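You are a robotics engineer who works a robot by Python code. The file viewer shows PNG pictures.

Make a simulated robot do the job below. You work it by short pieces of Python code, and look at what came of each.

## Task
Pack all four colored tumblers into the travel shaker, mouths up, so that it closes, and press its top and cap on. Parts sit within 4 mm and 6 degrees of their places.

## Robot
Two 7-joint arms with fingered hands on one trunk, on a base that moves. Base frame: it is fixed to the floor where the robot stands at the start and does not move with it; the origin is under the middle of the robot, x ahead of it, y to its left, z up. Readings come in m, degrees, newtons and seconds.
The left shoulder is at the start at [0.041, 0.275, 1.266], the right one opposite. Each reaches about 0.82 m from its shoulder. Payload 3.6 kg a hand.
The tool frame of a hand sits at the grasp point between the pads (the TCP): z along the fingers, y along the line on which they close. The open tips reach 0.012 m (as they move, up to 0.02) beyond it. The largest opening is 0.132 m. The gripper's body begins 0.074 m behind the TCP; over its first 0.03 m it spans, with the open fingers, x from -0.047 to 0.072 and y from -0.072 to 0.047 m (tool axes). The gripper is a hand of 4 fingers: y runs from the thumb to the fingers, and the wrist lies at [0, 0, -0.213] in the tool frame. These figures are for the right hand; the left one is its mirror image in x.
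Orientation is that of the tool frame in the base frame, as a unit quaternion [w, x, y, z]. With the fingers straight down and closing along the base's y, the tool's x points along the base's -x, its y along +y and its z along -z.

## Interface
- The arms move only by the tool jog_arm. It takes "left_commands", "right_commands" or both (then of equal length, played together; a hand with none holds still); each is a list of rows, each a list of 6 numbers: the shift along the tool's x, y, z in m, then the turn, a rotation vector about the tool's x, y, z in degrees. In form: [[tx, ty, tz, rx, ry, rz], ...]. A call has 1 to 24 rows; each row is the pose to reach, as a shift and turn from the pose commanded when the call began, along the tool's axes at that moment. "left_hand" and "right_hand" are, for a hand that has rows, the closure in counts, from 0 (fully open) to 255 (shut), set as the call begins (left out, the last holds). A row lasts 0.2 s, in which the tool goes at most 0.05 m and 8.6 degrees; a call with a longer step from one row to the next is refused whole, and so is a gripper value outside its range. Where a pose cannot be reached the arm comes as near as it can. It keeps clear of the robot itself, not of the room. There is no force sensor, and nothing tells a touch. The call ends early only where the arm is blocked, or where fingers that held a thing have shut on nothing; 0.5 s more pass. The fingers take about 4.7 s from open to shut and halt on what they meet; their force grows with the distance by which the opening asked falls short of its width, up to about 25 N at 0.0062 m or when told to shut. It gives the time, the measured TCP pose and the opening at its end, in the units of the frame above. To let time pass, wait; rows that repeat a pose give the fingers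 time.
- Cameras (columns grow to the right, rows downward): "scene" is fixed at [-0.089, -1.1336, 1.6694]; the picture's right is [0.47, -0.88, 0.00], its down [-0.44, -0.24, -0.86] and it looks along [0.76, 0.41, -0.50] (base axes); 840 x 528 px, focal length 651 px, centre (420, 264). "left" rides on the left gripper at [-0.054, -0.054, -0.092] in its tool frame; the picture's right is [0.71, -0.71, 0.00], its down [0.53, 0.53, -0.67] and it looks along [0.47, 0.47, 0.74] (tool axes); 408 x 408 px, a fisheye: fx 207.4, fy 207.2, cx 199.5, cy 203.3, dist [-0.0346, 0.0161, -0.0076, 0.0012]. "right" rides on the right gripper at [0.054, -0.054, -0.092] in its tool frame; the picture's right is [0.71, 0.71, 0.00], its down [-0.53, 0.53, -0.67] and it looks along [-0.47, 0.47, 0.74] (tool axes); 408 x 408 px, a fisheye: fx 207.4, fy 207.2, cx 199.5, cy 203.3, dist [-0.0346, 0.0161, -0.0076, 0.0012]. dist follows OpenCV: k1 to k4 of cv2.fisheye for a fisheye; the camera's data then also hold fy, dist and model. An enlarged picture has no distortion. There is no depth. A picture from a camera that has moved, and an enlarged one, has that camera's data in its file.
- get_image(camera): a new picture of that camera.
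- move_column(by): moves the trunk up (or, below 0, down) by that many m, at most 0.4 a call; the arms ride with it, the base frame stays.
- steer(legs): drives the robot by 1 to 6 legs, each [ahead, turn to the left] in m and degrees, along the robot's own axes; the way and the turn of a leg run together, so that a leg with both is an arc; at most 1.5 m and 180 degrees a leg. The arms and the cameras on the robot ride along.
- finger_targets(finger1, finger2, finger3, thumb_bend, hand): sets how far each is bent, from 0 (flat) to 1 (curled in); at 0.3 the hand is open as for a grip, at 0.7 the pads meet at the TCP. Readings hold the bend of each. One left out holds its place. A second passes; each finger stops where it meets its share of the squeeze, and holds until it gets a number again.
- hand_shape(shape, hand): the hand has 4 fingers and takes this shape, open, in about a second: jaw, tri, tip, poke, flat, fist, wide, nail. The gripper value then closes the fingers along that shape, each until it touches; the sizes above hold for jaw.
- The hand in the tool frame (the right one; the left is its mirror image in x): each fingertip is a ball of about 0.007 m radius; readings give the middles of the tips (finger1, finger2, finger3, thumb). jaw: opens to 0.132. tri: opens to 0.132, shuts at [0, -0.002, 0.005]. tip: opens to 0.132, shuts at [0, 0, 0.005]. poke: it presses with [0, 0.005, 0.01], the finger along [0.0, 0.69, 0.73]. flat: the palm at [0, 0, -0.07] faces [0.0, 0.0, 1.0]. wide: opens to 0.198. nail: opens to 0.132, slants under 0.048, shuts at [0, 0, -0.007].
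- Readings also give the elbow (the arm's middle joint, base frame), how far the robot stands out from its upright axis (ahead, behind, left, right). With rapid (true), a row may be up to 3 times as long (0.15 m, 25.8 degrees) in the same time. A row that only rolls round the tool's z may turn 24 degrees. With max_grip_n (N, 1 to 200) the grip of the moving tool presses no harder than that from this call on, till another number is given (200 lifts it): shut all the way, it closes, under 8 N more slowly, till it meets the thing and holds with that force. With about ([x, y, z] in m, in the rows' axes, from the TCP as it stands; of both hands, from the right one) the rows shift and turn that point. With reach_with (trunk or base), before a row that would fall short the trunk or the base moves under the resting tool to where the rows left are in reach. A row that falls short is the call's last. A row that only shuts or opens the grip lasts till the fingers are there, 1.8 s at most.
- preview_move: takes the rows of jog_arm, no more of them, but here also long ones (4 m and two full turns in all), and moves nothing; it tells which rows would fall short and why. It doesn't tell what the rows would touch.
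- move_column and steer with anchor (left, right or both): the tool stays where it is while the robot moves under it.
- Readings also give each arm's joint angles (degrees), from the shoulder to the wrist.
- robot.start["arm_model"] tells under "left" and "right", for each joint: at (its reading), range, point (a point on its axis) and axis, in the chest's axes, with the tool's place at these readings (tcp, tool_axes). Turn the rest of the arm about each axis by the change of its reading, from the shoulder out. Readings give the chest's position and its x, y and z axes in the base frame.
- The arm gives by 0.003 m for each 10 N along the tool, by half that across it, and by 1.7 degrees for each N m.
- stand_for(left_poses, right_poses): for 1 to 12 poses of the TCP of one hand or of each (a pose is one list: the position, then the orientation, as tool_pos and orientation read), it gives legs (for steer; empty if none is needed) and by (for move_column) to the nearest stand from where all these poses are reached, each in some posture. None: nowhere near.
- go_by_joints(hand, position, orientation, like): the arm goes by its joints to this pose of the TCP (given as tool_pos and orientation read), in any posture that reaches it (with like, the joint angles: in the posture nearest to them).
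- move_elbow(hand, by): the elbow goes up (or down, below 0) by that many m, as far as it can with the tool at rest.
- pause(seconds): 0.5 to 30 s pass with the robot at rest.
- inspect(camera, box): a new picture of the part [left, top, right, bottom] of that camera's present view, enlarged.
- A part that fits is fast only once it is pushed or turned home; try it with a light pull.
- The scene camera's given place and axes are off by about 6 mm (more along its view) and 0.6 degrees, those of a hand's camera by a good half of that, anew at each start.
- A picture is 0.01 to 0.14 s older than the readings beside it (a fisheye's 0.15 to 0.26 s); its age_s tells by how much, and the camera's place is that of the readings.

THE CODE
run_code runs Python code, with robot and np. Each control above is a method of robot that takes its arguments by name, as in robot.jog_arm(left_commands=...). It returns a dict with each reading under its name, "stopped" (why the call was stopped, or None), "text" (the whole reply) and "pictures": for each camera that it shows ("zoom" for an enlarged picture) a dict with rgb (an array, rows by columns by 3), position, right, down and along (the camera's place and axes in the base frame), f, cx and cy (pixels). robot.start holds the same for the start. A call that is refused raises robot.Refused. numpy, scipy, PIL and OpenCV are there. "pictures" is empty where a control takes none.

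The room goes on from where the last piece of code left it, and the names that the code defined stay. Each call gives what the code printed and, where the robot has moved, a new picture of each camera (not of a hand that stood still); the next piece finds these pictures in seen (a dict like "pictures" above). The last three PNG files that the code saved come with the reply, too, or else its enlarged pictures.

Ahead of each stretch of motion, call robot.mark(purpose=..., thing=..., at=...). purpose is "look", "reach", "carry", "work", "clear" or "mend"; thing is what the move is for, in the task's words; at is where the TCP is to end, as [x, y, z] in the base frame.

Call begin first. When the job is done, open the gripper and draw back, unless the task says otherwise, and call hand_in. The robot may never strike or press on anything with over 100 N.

Request:
begin()

```text
The code runs in /workdir/runs/start0.
time_s: 0.0
left_tool_pos: [0.3475, -0.0684, 1.1625]
left_orientation: [0.001, 0.0, 1.0, 0.0]
left_opening: 0.132
left_shape: jaw
left_bend: [0.3, 0.3, 0.3, 0.3]
left_fingertips: [[-0.0725, 0.0005, 0.0047], [0.0007, 0.0724, 0.0049], [0.0733, 0.0003, 0.005], [-0.0009, -0.0733, 0.0047]]
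left_joint angles: [104.3, 16.3, -66.1, 87.8, -77.3, 96.4, 4.4]
left_elbow: [0.3377, 0.2179, 1.3389]
right_tool_pos: [0.3076, -0.4638, 1.2237]
right_orientation: [-0.001, -0.001, 1.0, 0.0]
right_opening: 0.132
right_shape: jaw
right_bend: [0.3, 0.3, 0.3, 0.3]
right_fingertips: [[0.0722, -0.0001, 0.005], [-0.0005, 0.0714, 0.0049], [-0.072, -0.0002, 0.0051], [0.0004, -0.0738, 0.0048]]
right_joint angles: [16.8, 110.8, 6.4, 111.4, -61.7, 102.3, 117.8]
right_elbow: [0.0493, -0.5698, 1.3642]
trunk travel left (down, up): [-0.518, 0.158]
robot x, y, heading: [-0.0011, -0.0001, 0.2]
stands out: [0.429, 0.25, 0.346, 0.645]
chest position: [0.002, -0.0001, 1.2413]
chest axes: [[1.0, 0.0, -0.0082], [0.0, 1.0, 0.0001], [0.0082, -0.0001, 1.0]]
at 0 s; pictures: scene, right, left
```

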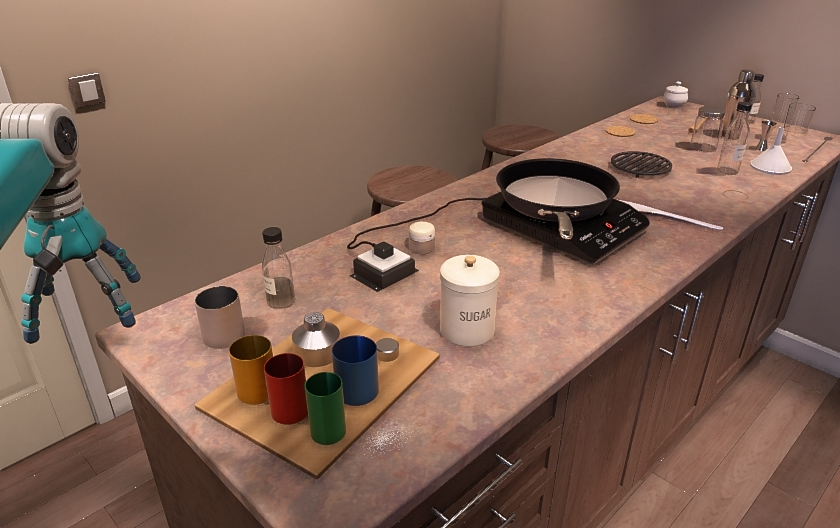

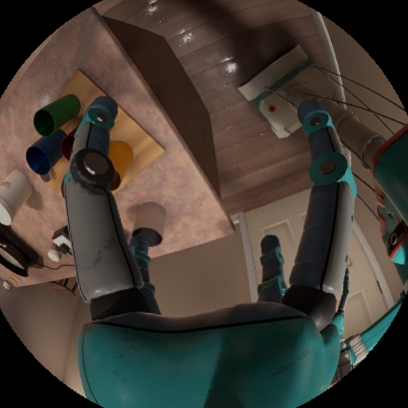

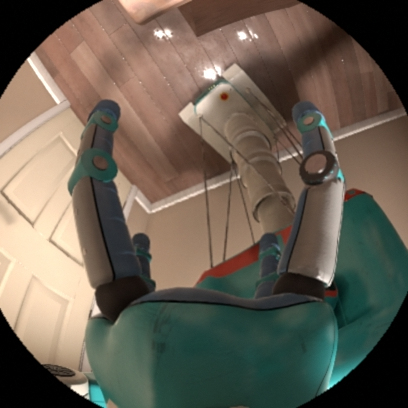

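```python
import numpy as np
from PIL import Image
s=robot.start
print(s.keys())
print(s['text'])
print(s['arm_model'])
for k,p in s['pictures'].items():
    print(k,{a:(b if a!='rgb' else b.shape) for a,b in p.items()})
z1=robot.inspect(camera='scene',box=[180,270,450,480])
print(z1['text'])
print({a:(b if a!='rgb' else b.shape) for a,b in z1['pictures']['zoom'].items()})
```

```text
dict_keys(['stopped', 'text', 'time_s', 'left_tool_pos', 'left_orientation', 'left_opening', 'left_shape', 'left_bend', 'left_fingertips', 'left_joint angles', 'left_elbow', 'right_tool_pos', 'right_orientation', 'right_opening', 'right_shape', 'right_bend', 'right_fingertips', 'right_joint angles', 'right_elbow', 'trunk travel left (down, up)', 'robot x, y, heading', 'stands out', 'chest position', 'chest axes', 'pictures', 'arm_model'])
time_s: 0.0
left_tool_pos: [0.3475, -0.0684, 1.1625]
left_orientation: [0.001, 0.0, 1.0, 0.0]
left_opening: 0.132
left_shape: jaw
left_bend: [0.3, 0.3, 0.3, 0.3]
left_fingertips: [[-0.0725, 0.0005, 0.0047], [0.0007, 0.0724, 0.0049], [0.0733, 0.0003, 0.005], [-0.0009, -0.0733, 0.0047]]
left_joint angles: [104.3, 16.3, -66.1, 87.8, -77.3, 96.4, 4.4]
left_elbow: [0.3377, 0.2179, 1.3389]
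right_tool_pos: [0.3076, -0.4638, 1.2237]
right_orientation: [-0.001, -0.001, 1.0, 0.0]
right_opening: 0.132
right_shape: jaw
right_bend: [0.3, 0.3, 0.3, 0.3]
right_fingertips: [[0.0722, -0.0001, 0.005], [-0.0005, 0.0714, 0.0049], [-0.072, -0.0002, 0.0051], [0.0004, -0.0738, 0.0048]]
right_joint angles: [16.8, 110.8, 6.4, 111.4, -61.7, 102.3, 117.8]
right_elbow: [0.0493, -0.5698, 1.3642]
trunk travel left (down, up): [-0.518, 0.158]
robot x, y, heading: [-0.0011, -0.0001, 0.2]
stands out: [0.429, 0.25, 0.346, 0.645]
chest position: [0.002, -0.0001, 1.2413]
chest axes: [[1.0, 0.0, -0.0082], [0.0, 1.0, 0.0001], [0.0082, -0.0001, 1.0]]
{'left': {'at': [104.26, 16.28, -66.08, 87.84, -77.26, 96.38, 4.42], 'range': [[-66.0, 170.0], [-23.0, 147.0], [-147.0, 147.0], [2.0, 144.0], [-164.0, 164.0], [-115.0, 115.0], [-172.0, 172.0]], 'point': [[0.0191, 0.2147, 0.0015], [0.0386, 0.2753, 0.0254], [0.1293, 0.2671, 0.0471], [0.3376, 0.219, 0.1006], [0.3588, 0.1263, 0.1174], [0.3436, -0.0678, 0.139], [0.3441, -0.0678, 0.084]], 'axis': [[0.0002, -0.9554, -0.2955], [-0.247, -0.2863, 0.9258], [-0.9689, 0.0879, -0.2313], [0.2196, -0.1251, -0.9675], [0.0774, 0.9909, -0.1105], [0.997, -0.077, 0.0083], [-0.0083, 0.0, 1.0]], 'slides': [False, False, False, False, False, False, False], 'tcp': [0.3454, -0.0678, -0.0739], 'tool_axes': [[-1.0, -0.0001, -0.0083], [-0.0001, 1.0, 0.0], [0.0083, 0.0, -1.0]]}, 'right': {'at': [16.75, 110.84, 6.42, 111.38, -61.73, 102.26, 117.76], 'range': [[-66.0, 170.0], [-23.0, 147.0], [-147.0, 147.0], [2.0, 144.0], [-164.0, 164.0], [-115.0, 115.0], [-172.0, 172.0]], 'point': [[0.0191, -0.2145, 0.0015], [0.0249, -0.2823, 0.0023], [0.0232, -0.3698, 0.0354], [0.0459, -0.5705, 0.1235], [0.1347, -0.5526, 0.1573], [0.3036, -0.4634, 0.2003], [0.3041, -0.4634, 0.1453]], 'axis':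 [[-0.0002, -0.9553, 0.2956], [-0.9574, -0.0852, -0.276], [-0.0186, -0.9354, 0.3532], [-0.3936, 0.3316, 0.8574], [0.8627, 0.4556, 0.2198], [-0.4662, 0.8847, -0.0038], [0.0084, 0.0002, -1.0]], 'slides': [False, False, False, False, False, False, False], 'tcp': [0.3054, -0.4634, -0.0126], 'tool_axes': [[-1.0, -0.0005, -0.0084], [-0.0005, 1.0, 0.0002], [0.0084, 0.0002, -1.0]]}}
scene {'position': array([-0.089 , -1.1336,  1.6694]), 'right': array([ 0.4739, -0.8806,  0.    ]), 'down': array([-0.4435, -0.2386, -0.8639]), 'along': array([ 0.7608,  0.4094, -0.5036]), 'f': 651.3, 'cx': 420.0, 'cy': 264.0, 'age_s': 0.08, 'rgb': (528, 840, 3)}
right {'position': array([ 0.2548, -0.517 ,  1.317 ]), 'right': array([-7.069e-01,  7.074e-01, -3.000e-04]), 'down': array([0.5259, 0.5259, 0.6684]), 'along': array([ 0.473 ,  0.4723, -0.7437]), 'f': 207.4, 'cx': 199.5, 'cy': 203.3, 'fy': 207.2, 'dist': array([-0.0346,  0.0161, -0.0076,  0.0012]), 'model': 'fisheye', 'age_s': 0.21, 'rgb': (408, 408, 3)}
left {'position': array([ 0.4007, -0.1229,  1.2529]), 'right': array([-7.077e-01, -7.066e-01,  5.000e-04]), 'down': array([-0.5252,  0.5265,  0.6685]), 'along': array([-0.4726,  0.4728, -0.7437]), 'f': 207.4, 'cx': 199.5, 'cy': 203.3, 'fy': 207.2, 'dist': array([-0.0346,  0.0161, -0.0076,  0.0012]), 'model': 'fisheye', 'age_s': 0.193, 'rgb': (408, 408, 3)}
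2.51 times; it has an f, cx and cy of its own
{'position': array([-0.089 , -1.1336,  1.6694]), 'right': array([ 0.4739, -0.8806,  0.    ]), 'down': array([-0.4435, -0.2386, -0.8639]), 'along': array([ 0.7608,  0.4094, -0.5036]), 'f': 1637.6, 'cx': 684.0, 'cy': -15.1, 'age_s': 0.08, 'rgb': (528, 840, 3)}
at 0 s; pictures: 002_zoom.png
```

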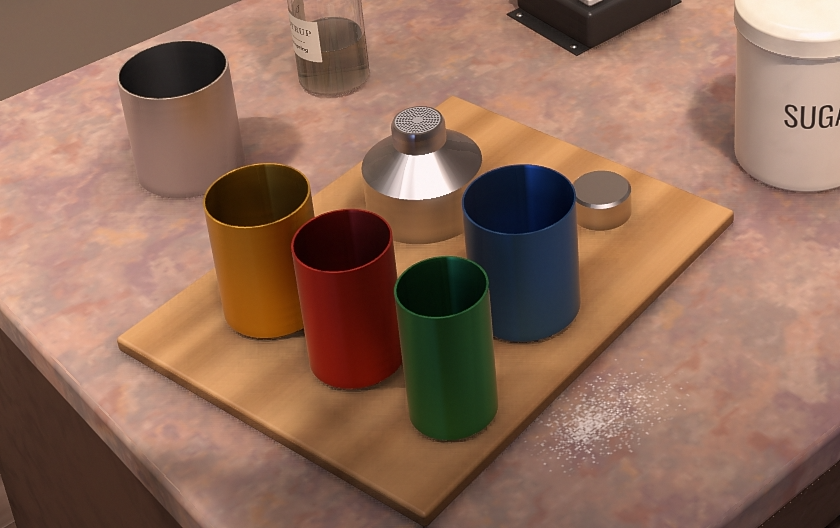

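```python
Z={}
def insp(name,cam,box):
    r=robot.inspect(camera=cam,box=box)
    p=r['pictures']['zoom']; Z[name]=p
    Image.fromarray(p['rgb']).save(name+'.png')
    print(name,r['text'],p['rgb'].shape,p['f'],p['cx'],p['cy'])
    return p
insp('s_shaker','scene',[160,275,300,363])
insp('s_top','scene',[275,295,415,383])
insp('s_cups','scene',[210,325,410,451]);
```

```text
s_shaker 6.00 times; it has an f, cx and cy of its own (528, 840, 3) 3908.0 1560.0 -66.0
s_top 6.00 times; it has an f, cx and cy of its own (528, 840, 3) 3908.0 870.0 -186.0
s_cups 4.19 times; it has an f, cx and cy of its own (528, 840, 3) 2729.4 881.0 -255.6
at 0 s; pictures: s_shaker.png, s_top.png, s_cups.png
```

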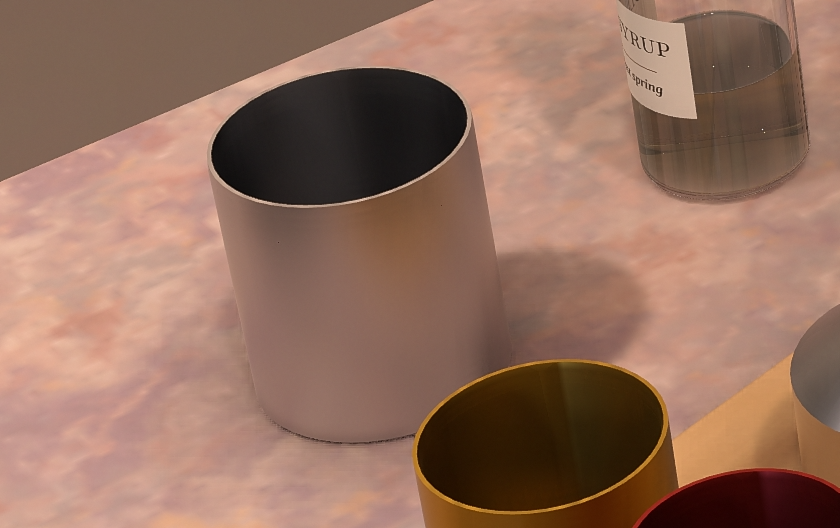

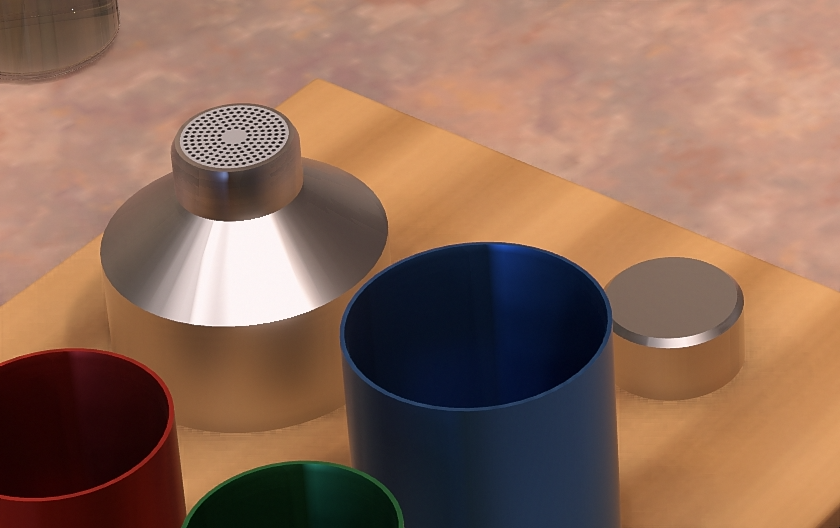

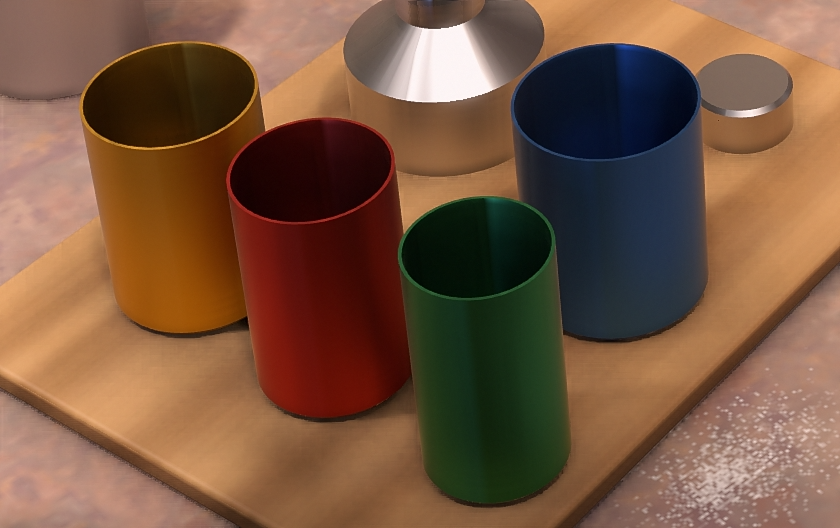

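```python
insp('r_cups','right',[15,70,165,220])
insp('r_shaker','right',[105,180,195,270])
insp('r_green','right',[20,85,110,175]);
```

```text
r_cups 0.87 times; it has an f, cx and cy of its own (408, 408, 3) 180.4 386.7 386.7
r_shaker 3.99 times; it has an f, cx and cy of its own (408, 408, 3) 826.8 425.9 104.0
r_green 1.88 times; it has an f, cx and cy of its own (408, 408, 3) 390.4 590.1 427.3
at 0 s; pictures: r_cups.png, r_shaker.png, r_green.png
```

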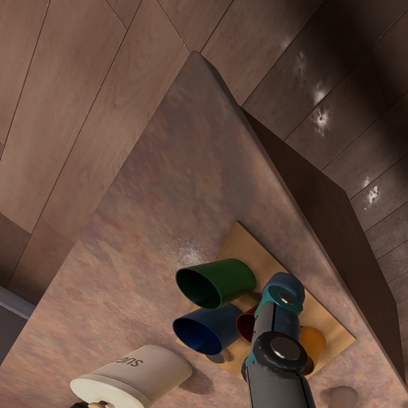

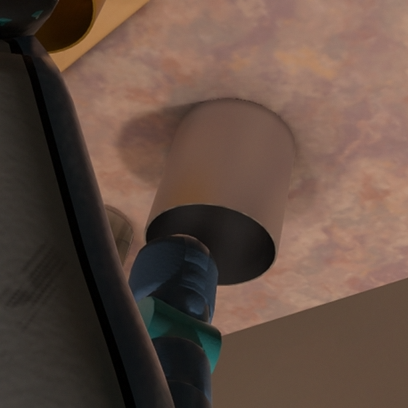

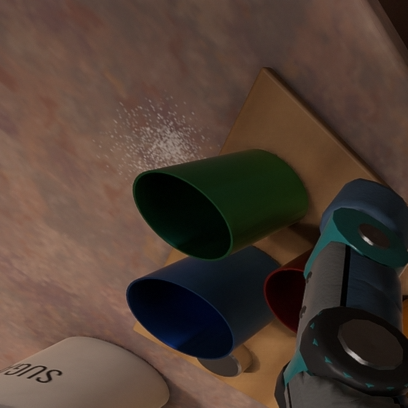

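```python
import cv2
def ray(p,u,v):
    if p.get('model')=='fisheye':
        K=np.array([[p['f'],0,p['cx']],[0,p['fy'],p['cy']],[0,0,1]])
        xd=(u-p['cx'])/p['f']; yd=(v-p['cy'])/p['fy']
        td=np.hypot(xd,yd); k=p['dist']; t=td
        for _ in range(30):
            t=t-(t*(1+k[0]*t**2+k[1]*t**4+k[2]*t**6+k[3]*t**8)-td)/(1+3*k[0]*t**2+5*k[1]*t**4+7*k[2]*t**6+9*k[3]*t**8)
        d=np.sin(t)*(xd/td*p['right']+yd/td*p['down'])+np.cos(t)*p['along']
    else:
        d=(u-p['cx'])/p['f']*p['right']+(v-p['cy'])/p.get('fy',p['f'])*p['down']+p['along']
    return np.array(p['position'],float),d/np.linalg.norm(d)
def proj(p,X):
    X=np.atleast_2d(X)-p['position']
    x=X@p['right'];y=X@p['down'];z=X@p['along']
    if p.get('model')=='fisheye':
        r=np.hypot(x,y);t=np.arctan2(r,z);k=p['dist']
        td=t*(1+k[0]*t**2+k[1]*t**4+k[2]*t**6+k[3]*t**8)
        return np.c_[p['cx']+p['f']*td*x/r,p['cy']+p['fy']*td*y/r]
    return np.c_[p['cx']+p['f']*x/z,p['cy']+p.get('fy',p['f'])*y/z]
def onz(p,u,v,z):
    o,d=ray(p,u,v); return o+d*(z-o[2])/d[2]
def tri(*rs):
    A=np.zeros((3,3));b=np.zeros(3)
    for o,d in rs:
        M=np.eye(3)-np.outer(d,d);A+=M;b+=M@o
    X=np.linalg.solve(A,b)
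    return X,[np.linalg.norm(np.cross(X-o,d)) for o,d in rs]
S0=robot.start['pictures']['scene'];R0=robot.start['pictures']['right']
zz=z1['pictures']['zoom']
print({a:(b if a!='rgb' else b.shape) for a,b in Z['r_green'].items()})
print('board front',tri(ray(zz,424,517),ray(Z['r_green'],265,68)))
print('board left',tri(ray(zz,119,341),ray(Z['r_cups'],355,339)))
print('counter corner',tri(ray(S0,97,333),ray(R0,232,234)))
for k in ['right','left']:
    Image.fromarray(robot.start['pictures'][k]['rgb']).resize((1224,1224),Image.LANCZOS).save(k+'0.png')
```

```text
{'position': array([ 0.2548, -0.517 ,  1.317 ]), 'right': array([-7.069e-01,  7.074e-01, -3.000e-04]), 'down': array([0.5259, 0.5259, 0.6684]), 'along': array([ 0.473 ,  0.4723, -0.7437]), 'f': 390.4, 'cx': 590.1, 'cy': 427.3, 'age_s': 0.21, 'rgb': (408, 408, 3)}
board front (array([ 0.42056742, -0.68873411,  0.92959081]), [np.float64(0.0009921678421651676), np.float64(0.000992167842165478)])
board left (array([ 0.44481948, -0.42982973,  0.93364678]), [np.float64(0.0007577231398940515), np.float64(0.0007577231398940225)])
counter corner (array([ 0.50446729, -0.12851769,  0.94111269]), [np.float64(0.006628632511646417), np.float64(0.0066286325116464255)])
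at 0 s; pictures: right0.png, left0.png
```

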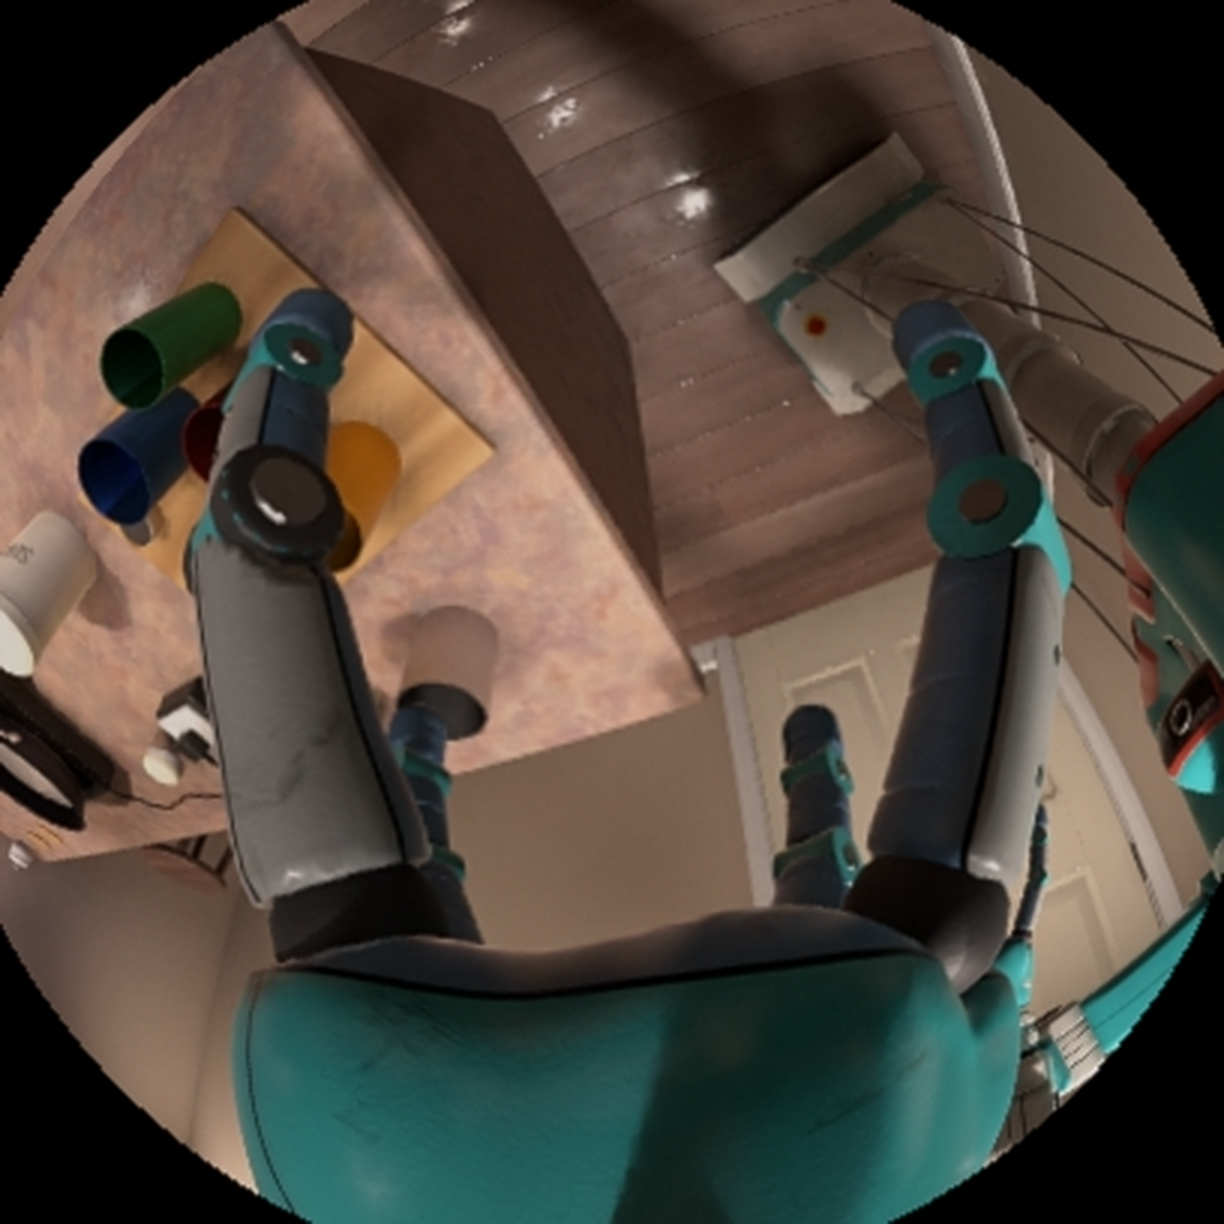

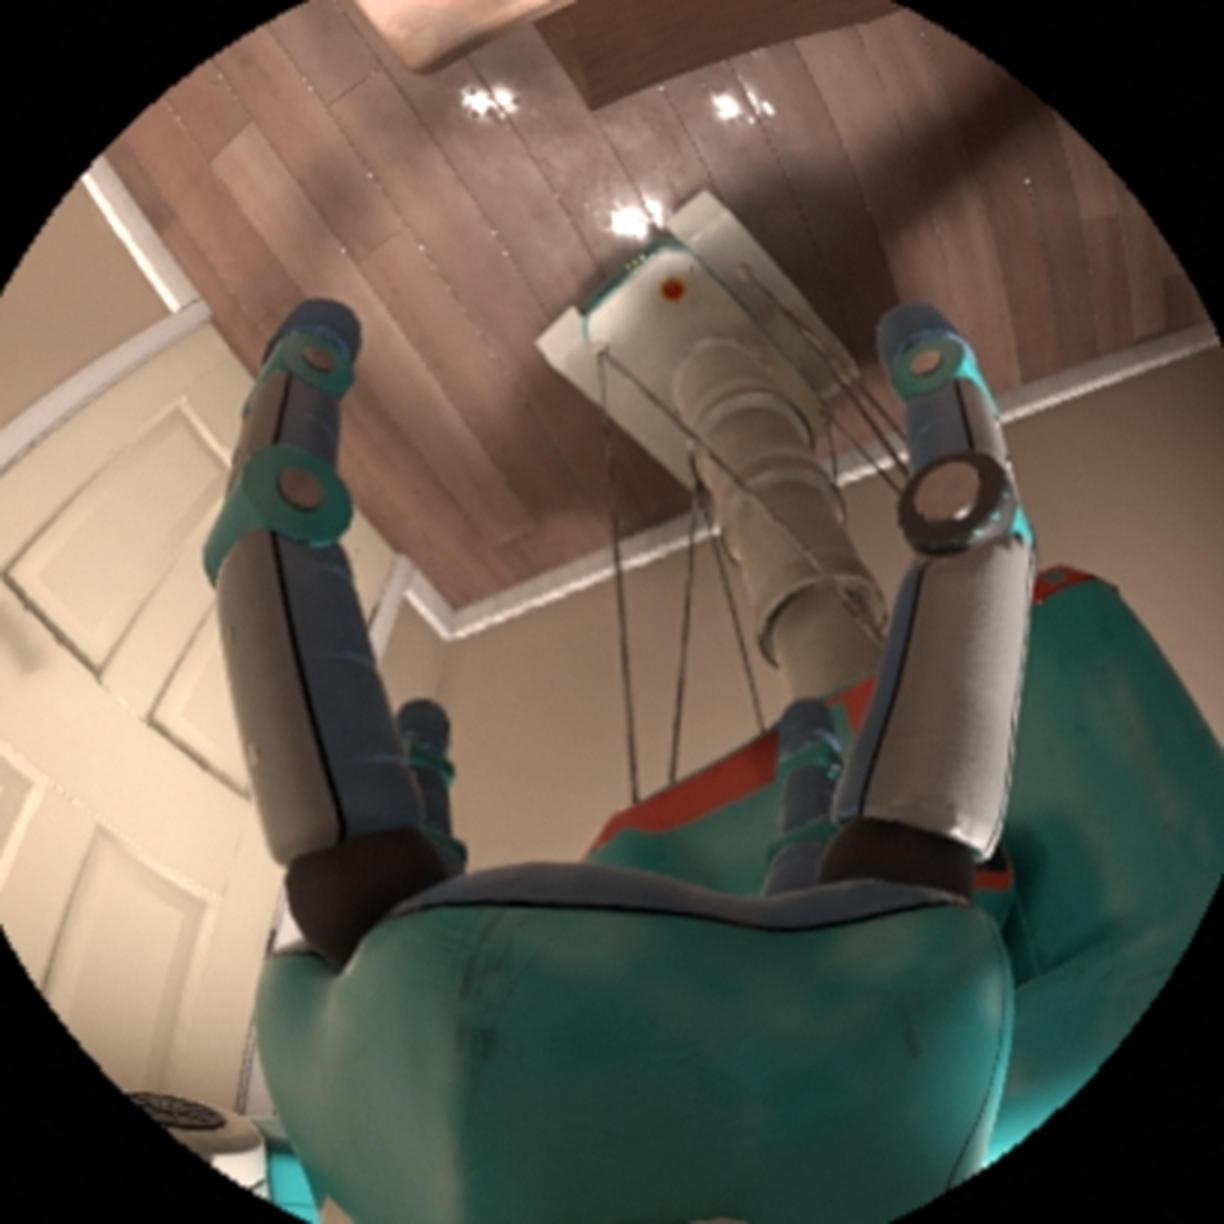

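```python
from scipy.optimize import least_squares
from scipy.ndimage import map_coordinates, gaussian_filter
def circ(c,n=180,a=None):
    if a is None: a=np.linspace(0,2*np.pi,n,endpoint=False)
    return np.c_[c[0]+c[3]*np.cos(a),c[1]+c[3]*np.sin(a),np.full(len(a),c[2])]
def fit_onz(p,pts,z):
    P=np.array([onz(p,u,v,z) for u,v in pts])
    r=least_squares(lambda c:np.hypot(P[:,0]-c[0],P[:,1]-c[1])-c[2],[P[:,0].mean(),P[:,1].mean(),0.03],loss='soft_l1',f_scale=0.0003)
    return np.array([r.x[0],r.x[1],z,r.x[2]]),np.std(r.fun)
def edgepts(p,c,w=5,n=120,sign=1,amask=None,chan=None,sig=0.7):
    img=p['rgb'].astype(float)
    g=gaussian_filter(img.sum(2) if chan is None else chan(img),sig)
    a=np.linspace(0,2*np.pi,n,endpoint=False)
    P=proj(p,circ(c,a=a));P2=proj(p,circ(c,a=a+0.01));C=proj(p,c[:3])[0]
    out=[]
    for i in range(n):
        t=P2[i]-P[i];t/=np.linalg.norm(t);nn=np.array([t[1],-t[0]])
        if nn@(P[i]-C)<0:nn=-nn
        s=np.arange(-w,w+.01,0.1);Q=P[i]+s[:,None]*nn
        if Q.min()<1 or Q[:,0].max()>g.shape[1]-2 or Q[:,1].max()>g.shape[0]-2: continue
        if amask is not None and not amask(*P[i]): continue
        v=map_coordinates(g,[Q[:,1]-.5,Q[:,0]-.5],order=3 if False else 1)
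        d=gaussian_filter(np.gradient(v),4)
        d=d*sign if sign else abs(d)
        j=np.argmax(d)
        if 2<j<len(s)-3: out.append(Q[j])
    return np.array(out)
def cres(p,pts,c):
    P=proj(p,circ(c,720));C=P.mean(0)
    D=np.linalg.norm(pts[:,None]-P[None],axis=2);j=D.argmin(1)
    t=P[(j+1)%720]-P[j-1];t/=np.linalg.norm(t,axis=1)[:,None]
    d=pts-P[j]
    return d[:,0]*t[:,1]-d[:,1]*t[:,0]
def draw(p,circles=(),pts=(),name='ov.png',sc=1):
    im=cv2.resize(p['rgb'],None,fx=sc,fy=sc,interpolation=cv2.INTER_CUBIC).copy()
    for c in circles:
        P=proj(p,circ(c,90))*sc-.5
        for q in P: cv2.circle(im,(int(round(q[0])),int(round(q[1]))),0,(0,255,255),-1)
    for Q in pts:
        for q in Q: cv2.circle(im,(int(q[0]*sc),int(q[1]*sc)),1,(255,0,255),-1)
    Image.fromarray(im).save(name)
man={'yellow':[(83,108),(185,43),(257,85),(150,146)],'red':[(230,183),(325,120),(393,160),(298,221)],'green':[(401,255),(487,198),(553,240),(468,296)],'blue':[(514,107),(615,45),(699,97),(600,157)]}
E={};C={}
for k,v in man.items():
    c,_=fit_onz(Z['s_cups'],v,1.03)
    for w in (5,3):
        e=edgepts(Z['s_cups'],c-[0,0,0,0.0004],w=w,chan=lambda im:np.log(im.max(2)+10)); c,sd=fit_onz(Z['s_cups'],e,1.03)
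    E[k]=e;C[k]=c;print(k,c,sd)
c,_=fit_onz(Z['s_shaker'],[(211,155),(370,69),(468,120),(305,204)],1.02)
for w in (5,3):
    e=edgepts(Z['s_shaker'],c,w=w); c,sd=fit_onz(Z['s_shaker'],e,1.02)
E['shaker']=e;C['shaker']=c;print(c,sd)
draw(Z['s_cups'],[C[k] for k in man],[E[k] for k in man],'a.png',2)
draw(Z['r_green'],[C[k] for k in man],[],'b.png',2)
draw(Z['r_shaker'],[C['shaker']],[],'c.png',2)
```

```text
yellow [ 0.51519398 -0.50022726  1.03        0.03202638] 0.00012607177792681347
red [ 0.50494253 -0.57638708  1.03        0.02916438] 0.00014523199494573052
green [ 0.49861622 -0.65514322  1.03        0.02633821] 0.00011202475782677849
blue [ 0.59145881 -0.64884396  1.03        0.03541682] 0.0004743282127824681
[ 0.61034135 -0.3371857   1.02        0.03765421] 0.00018633468887659685
at 0 s; pictures: a.png, b.png, c.png
```

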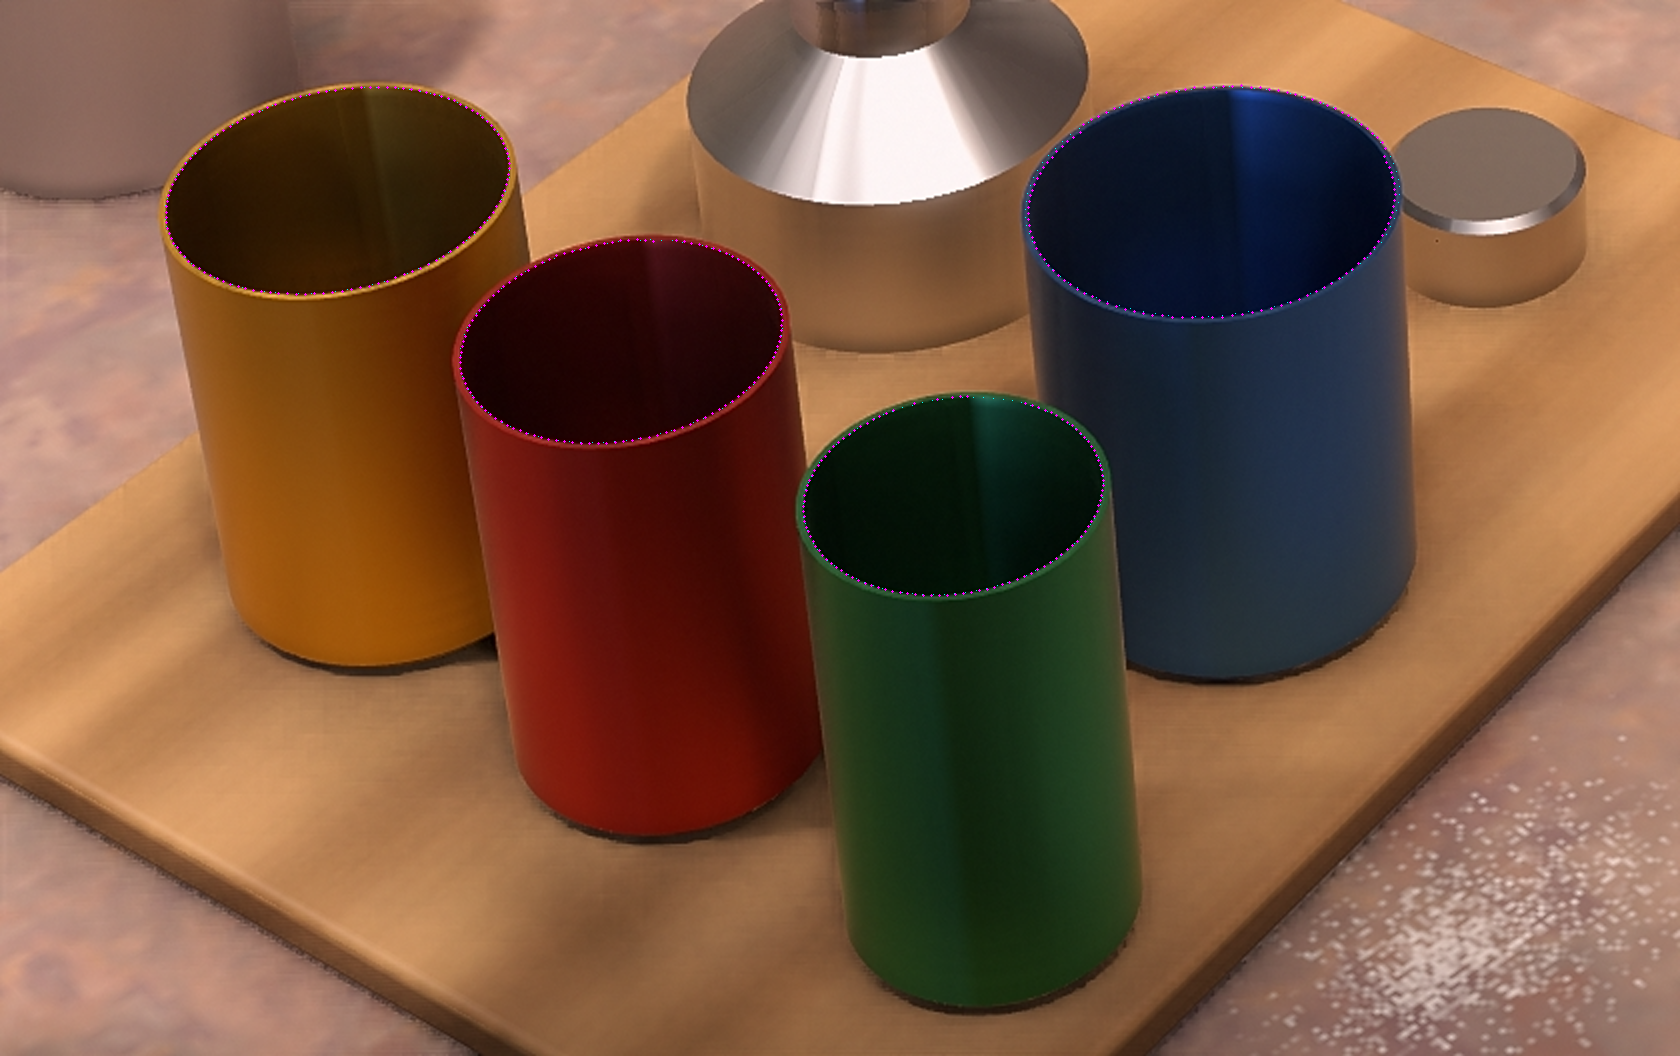

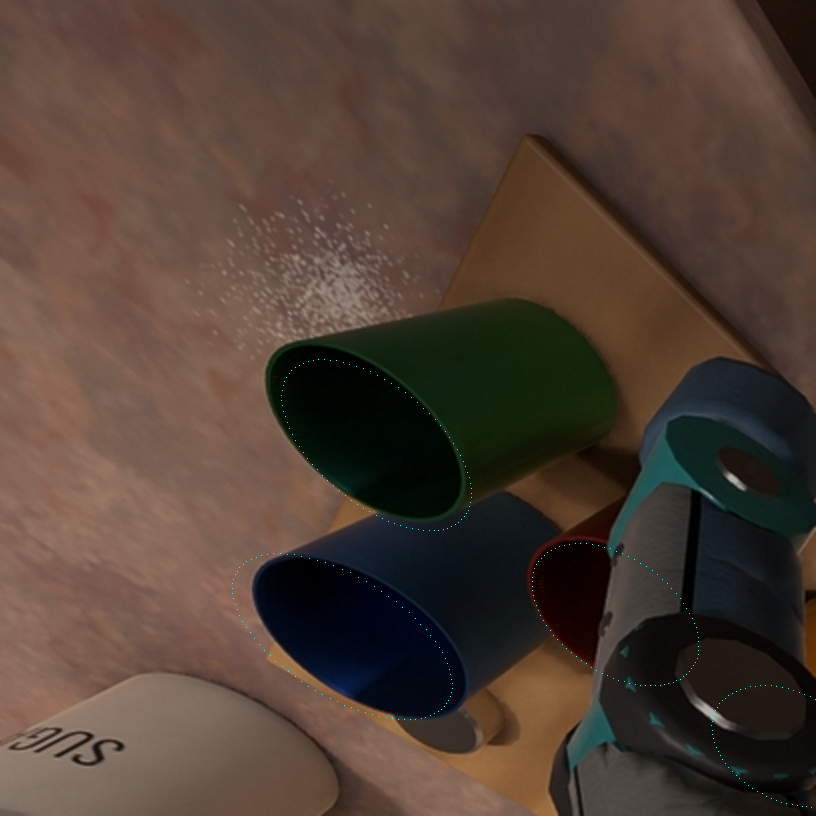

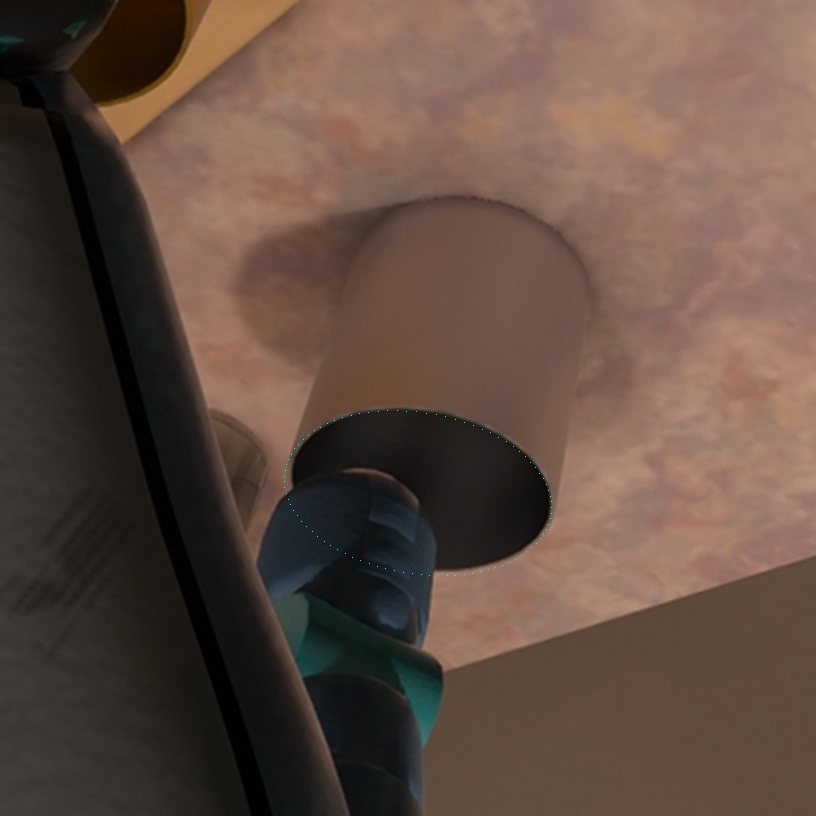

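```python
bot={'yellow':[(260,643),(300,659),(360,666),(420,660),(470,645)],'red':[(540,797),(590,826),(660,835),(720,827),(790,789)],'green':[(870,967),(920,998),(985,1006),(1050,994),(1110,957)],'blue':[(1150,671),(1220,679),(1300,666),(1370,630),(1405,590)]}
zb=0.932
for k in man:
    b=np.array(bot[k])/2
    f=lambda c:np.r_[cres(Z['s_cups'],E[k],c),3*cres(Z['s_cups'],b,[c[0],c[1],zb+0.002,c[3]+0.0012])]
    r=least_squares(f,C[k],loss='soft_l1',x_scale=0.01,diff_step=1e-5);C[k]=r.x;print(k,r.x.round(4),r.fun[-5:].round(1)/3)
b=np.array([(270,418),(300,435),(350,443),(400,437),(255,395)],float)
f=lambda c:np.r_[cres(Z['s_shaker'],E['shaker'],c),3*cres(Z['s_shaker'],b,[c[0],c[1],0.92,c[3]+0.0012])]
r=least_squares(f,C['shaker'],loss='soft_l1',x_scale=0.01,diff_step=1e-5);C['shaker']=r.x;print(r.x.round(4),r.fun[-5:].round(1)/3)
p=Z['s_top']
sh=np.array([(100,252),(130,303),(225,326),(300,313),(345,292),(388,228),(360,180),(310,157),(150,183)],float)
bt=np.array([(185,428),(235,432),(300,425),(340,409)],float)
nb=np.array([(180,205),(200,217),(230,221),(270,215),(297,198)],float)
nt=np.array([(180,140),(240,104),(289,131),(230,168)],float)
def f(x):
    return np.r_[cres(p,sh,[x[0],x[1],x[2],x[3]]),cres(p,bt,[x[0],x[1],zb,x[3]]),cres(p,nb,[x[0],x[1],x[4],x[5]]),cres(p,nt,[x[0],x[1],x[6],x[7]])]
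r=least_squares(f,[0.63,-0.52,0.97,0.04,0.99,0.018,1.01,0.015],x_scale=0.01,diff_step=1e-5);print('top',r.x.round(4),r.fun.round(1));TOP=r.x
ct=np.array([(612,297),(675,257),(738,296),(672,338),(630,270),(720,325)],float)
cs=np.array([(620,330),(670,348),(720,336),(744,303)],float)
cb=np.array([(625,388),(670,400),(715,390),(740,365)],float)
def f(x):
    return np.r_[cres(p,ct,[x[0],x[1],x[2],x[3]]),cres(p,cs,[x[0],x[1],x[4],x[5]]),cres(p,cb,[x[0],x[1],zb,x[5]])]
r=least_squares(f,[0.69,-0.63,0.955,0.018,0.953,0.02],x_scale=0.01,diff_step=1e-5);print('cap',r.x.round(4),r.fun.round(1));CAP=r.x
print('syrup',onz(S0,280,300,0.92),'sugar',onz(S0,468,330,0.92))
print('counter',onz(S0,97,333,0.92),onz(S0,268,527,0.92),onz(S0,400,527,0.92),onz(S0,660,98,0.92))
print('board',[onz(zz,*q,zb).round(3) for q in [(424,517),(119,341),(452,96),(734,211)]])
```

```text
yellow [ 0.5195 -0.4957  1.0254  0.0322] [-1.5        -0.13333333  0.7         0.36666667 -0.3       ]
red [ 0.5066 -0.5748  1.0281  0.0292] [ 1.6         0.96666667  0.1        -1.53333333 -1.16666667]
green [ 0.4978 -0.6558  1.0308  0.0263] [ 1.3         0.3         0.13333333 -0.7        -0.86666667]
blue [ 0.5992 -0.6432  1.0226  0.0356] [-0.86666667 -0.23333333  0.16666667  0.3         0.5       ]
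[ 0.6226 -0.3232  1.0085  0.0383] [ 0.33333333  0.13333333 -0.43333333  0.         -1.06666667]
top [ 6.55000000e-01 -5.20900000e-01  9.71900000e-01  4.29000000e-02
 -2.33879146e+04  3.27792519e+04  1.00870000e+00  1.60000000e-02] [  0.9  -1.4  -0.6   0.4   0.3   0.8   0.4  -1.7   0.3  -0.5   1.6  -0.5
  -0.6 -12.6   1.8   9.3   7.8  -6.3   0.6  -0.8   0.3  -0.7]
cap [ 0.7098 -0.6373  0.9547  0.0192  0.9516  0.0203] [ 1.6 -1.5  0.9 -1.1 -0.5 -0.7  1.3 -0.7 -0.3 -1.5 -1.6 -0.4  1.   2. ]
syrup [ 0.77330605 -0.33778385  0.92      ] sugar [ 0.86277673 -0.72752394  0.92      ]
counter [ 0.51391279 -0.09997051  0.92      ] [ 0.32516165 -0.67772212  0.92      ] [ 0.40959705 -0.83461981  0.92      ] [ 2.68334602 -0.74829489  0.92      ]
board [array([ 0.42 , -0.69 ,  0.932]), array([ 0.445, -0.428,  0.932]), array([ 0.781, -0.454,  0.932]), array([ 0.756, -0.72 ,  0.932])]
at 0 s; pictures: none, as the robot has not moved
```

```python
from scipy.spatial.transform import Rotation as Rot
R_down=np.array([[-1,0,0],[0,1,0],[0,0,-1.]])
def Ryaw(a): return Rot.from_euler('z',a,degrees=True).as_matrix()@R_down
def quat(R):
    q=Rot.from_matrix(R).as_quat(); return [float(q[3]),float(q[0]),float(q[1]),float(q[2])]
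def Rq(q): return Rot.from_quat([q[1],q[2],q[3],q[0]]).as_matrix()
pts=[(0.599,-0.643,1.015),(0.599,-0.643,1.15),(0.5195,-0.4957,1.02),(0.498,-0.656,1.025),(0.6226,-0.3232,1.02),(0.6226,-0.3232,1.16),(0.655,-0.521,0.96),(0.71,-0.637,0.947),(0.71,-0.637,1.05)]
for yaw in (-53,37,0):
    r=robot.stand_for(right_poses=[list(p)+quat(Ryaw(yaw)) for p in pts]);print(yaw,r['text'])
L0=robot.start['pictures']['left']
print('estop',tri(ray(L0,673/3,290/3),ray(R0,816/3,326/3)))
print('FR',tri(ray(L0,705/3,190/3),ray(R0,716/3,263/3)))
print('FL',tri(ray(L0,538/3,343/3),ray(R0,838/3,413/3)))
print('BR',tri(ray(L0,858/3,368/3),ray(R0,895/3,135/3)))
print('cab',onz(L0,593/3,108/3,0),onz(L0,800/3,38/3,0),onz(R0,632/3,348/3,0),onz(R0,487/3,105/3,0))
print('corner',tri(ray(L0,415/3,68/3),ray(R0,700/3,700/3),ray(S0,96,333)))
print('edge',onz(R0,280/3,22/3,.92),onz(R0,500/3,350/3,.92),onz(R0,700/3,700/3,.92))
```

```text
-53 legs: [[0.0, -76.0], [0.3092, 0.0], [0.0, 106.0]]
by: 0.0
37 legs: [[0.0, -76.0], [0.3092, 0.0], [0.0, 106.0]]
by: 0.0
0 legs: [[0.0, -76.0], [0.3092, 0.0], [0.0, 106.0]]
by: 0.0
estop (array([ 0.17321037, -0.05824885,  0.2765359 ]), [np.float64(0.0024165984954704492), np.float64(0.0024165984954703118)])
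FR (array([ 0.23658777, -0.22072843,  0.11193545]), [np.float64(0.0003010486523067054), np.float64(0.0003010486523067455)])
FL (array([0.23888684, 0.19758305, 0.13421126]), [np.float64(0.0035377504339067674), np.float64(0.003537750433906852)])
BR (array([-0.21432763, -0.22340695,  0.15145418]), [np.float64(0.004560276501823187), np.float64(0.0045602765018230825)])
cab [ 0.48740602 -0.19636017  0.        ] [ 0.35225949 -0.60687746  0.        ] [ 0.50003732 -0.16983479  0.        ] [ 0.31114076 -0.76792079  0.        ]
corner (array([ 0.51283029, -0.10465676,  0.92208228]), [np.float64(0.005230854690235484), np.float64(0.008099167396496713), np.float64(0.003297244072321374)])
edge [ 0.30030121 -0.75045153  0.92      ] [ 0.3901024  -0.47380785  0.92      ] [ 0.52138854 -0.10632632  0.92      ]
at 0 s; pictures: scene
```

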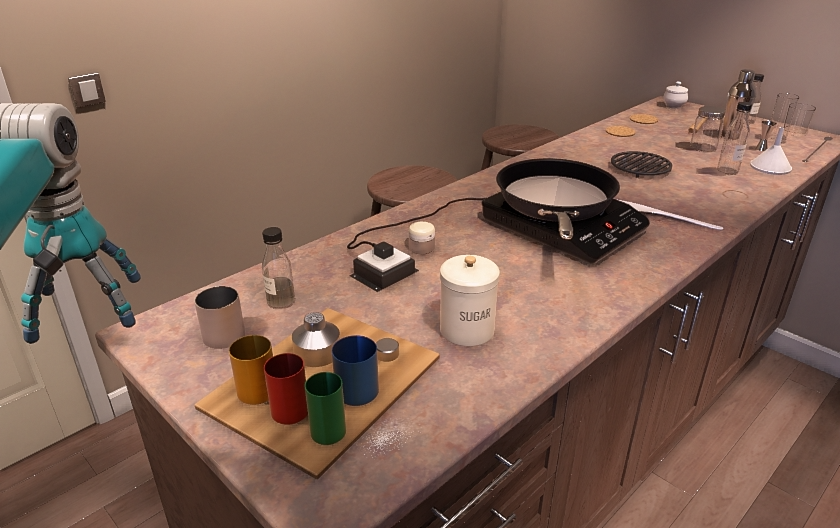

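```python
M=robot.start['arm_model']['right']
def fk(q,M=M):
    R=np.eye(3);t=np.zeros(3);P=[]
    for i in range(7):
        a=np.array(M['axis'][i]);a/=np.linalg.norm(a);p=np.array(M['point'][i])
        P.append(R@p+t)
        Ri=Rot.from_rotvec(a*np.radians(q[i]-M['at'][i])).as_matrix()
        t=R@(p-Ri@p)+t;R=R@Ri
    return R@np.array(M['tcp'])+t,R@np.array(M['tool_axes']).T,P
lo,hi=np.array(M['range']).T
def ik(pos,Rt,base,q0,dz=0):
    Rb=Rot.from_euler('z',base[2],degrees=True).as_matrix();o=np.array([base[0],base[1],1.2413+dz])
    pc=Rb.T@(np.array(pos)-o);Rc=Rb.T@Rt
    def f(q):
        p,R,_=fk(q);return np.r_[(p-pc)*1000,Rot.from_matrix(R.T@Rc).as_rotvec()*300,0.01*(q-q0)]
    r=least_squares(f,np.clip(q0,lo+1,hi-1),bounds=(lo,hi));return r.x,np.linalg.norm(r.fun[:6])
for base in [(0.11,-0.16,20),(0.10,-0.18,25)]:
  for yaw in (-53,37):
    print(base,yaw)
    for p in pts:
        q,e=ik(p,Ryaw(yaw),base,np.array(M['at']));print('  ',p,q.round(0),round(e,1),(fk(q)[2][3][2]+1.2413).round(2))
print('wall',onz(L0,455/3,612/3,0),onz(L0,640/3,530/3,0),onz(L0,1200/3,325/3,0),onz(L0,210/3,305/3,0))
```

```text
(0.11, -0.16, 20) -53
   (0.599, -0.643, 1.015) [ -4. 116. -27.  98. -64.  59. 157.] 0.0 1.37
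   (0.599, -0.643, 1.15) [ 14. 128. -34.  95. -53.  74. 151.] 0.0 1.42
   (0.5195, -0.4957, 1.02) [-23. 147. -15. 128. -48.  29. 172.] 4.2 1.48
   (0.498, -0.656, 1.025) [  8. 136. -58. 118. -50.  38. 144.] 0.0 1.45
   (0.6226, -0.3232, 1.02) [-58. 147.  34.  99. -41.  47. 172.] 71.0 1.41
   (0.6226, -0.3232, 1.16) [-36. 147.  28.  96. -35.  65. 172.] 60.4 1.46
   (0.655, -0.521, 0.96) [ 108.   84. -147.   97.  -63.   44.  172.] 1.9 1.37
   (0.71, -0.637, 0.947) [  25.   76.  -23.   67. -101.   86.  153.] 0.0 1.18
   (0.71, -0.637, 1.05) [ 31.  83. -20.  70. -97.  97. 154.] 0.0 1.23
(0.11, -0.16, 20) 37
   (0.599, -0.643, 1.015) [-21.  89.  17.  97. -90.  87.  74.] 0.0 1.25
   (0.599, -0.643, 1.15) [-10.  90.  31.  93. -88. 112.  74.] 0.0 1.26
   (0.5195, -0.4957, 1.02) [-16.  89.  13. 130. -91.  88. 108.] 0.0 1.24
   (0.498, -0.656, 1.025) [ 20. 134. -65. 118. -58.  43.  60.] 0.0 1.44
   (0.6226, -0.3232, 1.02) [  45.   61.  -34.  109. -103.  105.  121.] 0.0 1.16
   (0.6226, -0.3232, 1.16) [-47. 147.  49.  97. -50.  72. 105.] 0.0 1.44
   (0.655, -0.521, 0.96) [  20.   79.  -24.   97. -100.   87.   90.] 0.0 1.19
   (0.71, -0.637, 0.947) [ 26.  77. -26.  67. -99.  85.  63.] 0.0 1.19
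   (0.71, -0.637, 1.05) [ 31.  84. -22.  70. -95.  96.  64.] 0.0 1.23
(0.1, -0.18, 25) -53
   (0.599, -0.643, 1.015) [ -0. 125. -41. 102. -55.  49. 154.] 0.0 1.4
   (0.599, -0.643, 1.15) [ 19. 135. -46.  99. -47.  69. 148.] 0.0 1.45
   (0.5195, -0.4957, 1.02) [-19. 147. -23. 131. -47.  27. 172.] 7.8 1.48
   (0.498, -0.656, 1.025) [ 10. 140. -66. 121. -46.  34. 142.] 0.0 1.47
   (0.6226, -0.3232, 1.02) [-53. 147.  26. 101. -37.  44. 172.] 67.8 1.42
   (0.6226, -0.3232, 1.16) [-31. 147.  20.  98. -32.  64. 172.] 60.1 1.47
   (0.655, -0.521, 0.96) [ 108.   90. -147.   97.  -65.   46.  172.] 11.5 1.36
   (0.71, -0.637, 0.947) [ 14.  82. -19.  72. -96.  83. 156.] 0.0 1.2
   (0.71, -0.637, 1.05) [ 18.  91. -16.  74. -89.  92. 157.] 0.0 1.25
(0.1, -0.18, 25) 37
   (0.599, -0.643, 1.015) [-29.  81.  30. 101. -95.  93.  76.] 0.0 1.21
   (0.599, -0.643, 1.15) [ 29. 131. -50.  99. -53.  73.  62.] 0.0 1.43
   (0.5195, -0.4957, 1.02) [  9. 125. -34. 134. -77.  51. 107.] 0.0 1.41
   (0.498, -0.656, 1.025) [ 25. 138. -74. 122. -58.  40.  60.] 0.0 1.45
   (0.6226, -0.3232, 1.02) [  42.   64.  -32.  111. -101.  104.  124.] 0.0 1.17
   (0.6226, -0.3232, 1.16) [-38. 147.  36. 100. -45.  68. 104.] 0.0 1.46
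   (0.655, -0.521, 0.96) [ 11.  84. -19. 100. -97.  83.  93.] 0.0 1.21
   (0.71, -0.637, 0.947) [ 15.  82. -21.  72. -94.  82.  67.] 0.0 1.2
   (0.71, -0.637, 1.05) [ 18.  90. -15.  74. -89.  92.  67.] 0.0 1.25
wall [-0.11958099  0.95990171  0.        ] [-0.28159036  0.41597904  0.        ] [-0.83573849 -1.30436106  0.        ] [ 8.79546828e-01  6.37513396e-01 -2.22044605e-16]
at 0 s; pictures: none, as the robot has not moved
```

```python
robot.mark(purpose='reach',thing='blue tumbler',at=[0.58,-0.41,1.224])
r=robot.steer(legs=[[0,-46],[0.16,0],[0,70]])
print(r['text']);last=r
```

```text
time_s: 7.3
left_tool_pos: [0.4656, -0.0549, 1.1626]
left_orientation: [0.0, -0.209, 0.978, 0.0]
left_opening: 0.132
left_shape: jaw
left_bend: [0.3, 0.3, 0.3, 0.3]
left_fingertips: [[-0.0725, 0.0005, 0.0047], [0.0007, 0.0724, 0.0049], [0.0733, 0.0003, 0.005], [-0.0009, -0.0733, 0.0047]]
left_joint angles: [104.2, 16.4, -66.1, 87.9, -77.2, 96.4, 4.4]
left_elbow: [0.3418, 0.206, 1.3406]
right_tool_pos: [0.59, -0.4331, 1.2237]
right_orientation: [-0.001, -0.208, 0.978, 0.0]
right_opening: 0.132
right_shape: jaw
right_bend: [0.3, 0.3, 0.3, 0.3]
right_fingertips: [[0.0722, -0.0001, 0.005], [-0.0005, 0.0714, 0.0049], [-0.072, -0.0002, 0.0051], [0.0004, -0.0738, 0.0048]]
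right_joint angles: [18.0, 111.3, 4.8, 111.5, -61.4, 101.9, 117.7]
right_elbow: [0.3945, -0.6335, 1.3679]
trunk travel left (down, up): [-0.518, 0.158]
robot x, y, heading: [0.1195, -0.1354, 23.8]
stands out: [0.429, 0.26, 0.346, 0.644]
chest position: [0.1219, -0.1346, 1.2401]
chest axes: [[0.9139, 0.4059, -0.0082], [-0.4059, 0.9139, 0.0002], [0.0076, 0.0032, 1.0]]
at 7 s; pictures: scene, right, left
```

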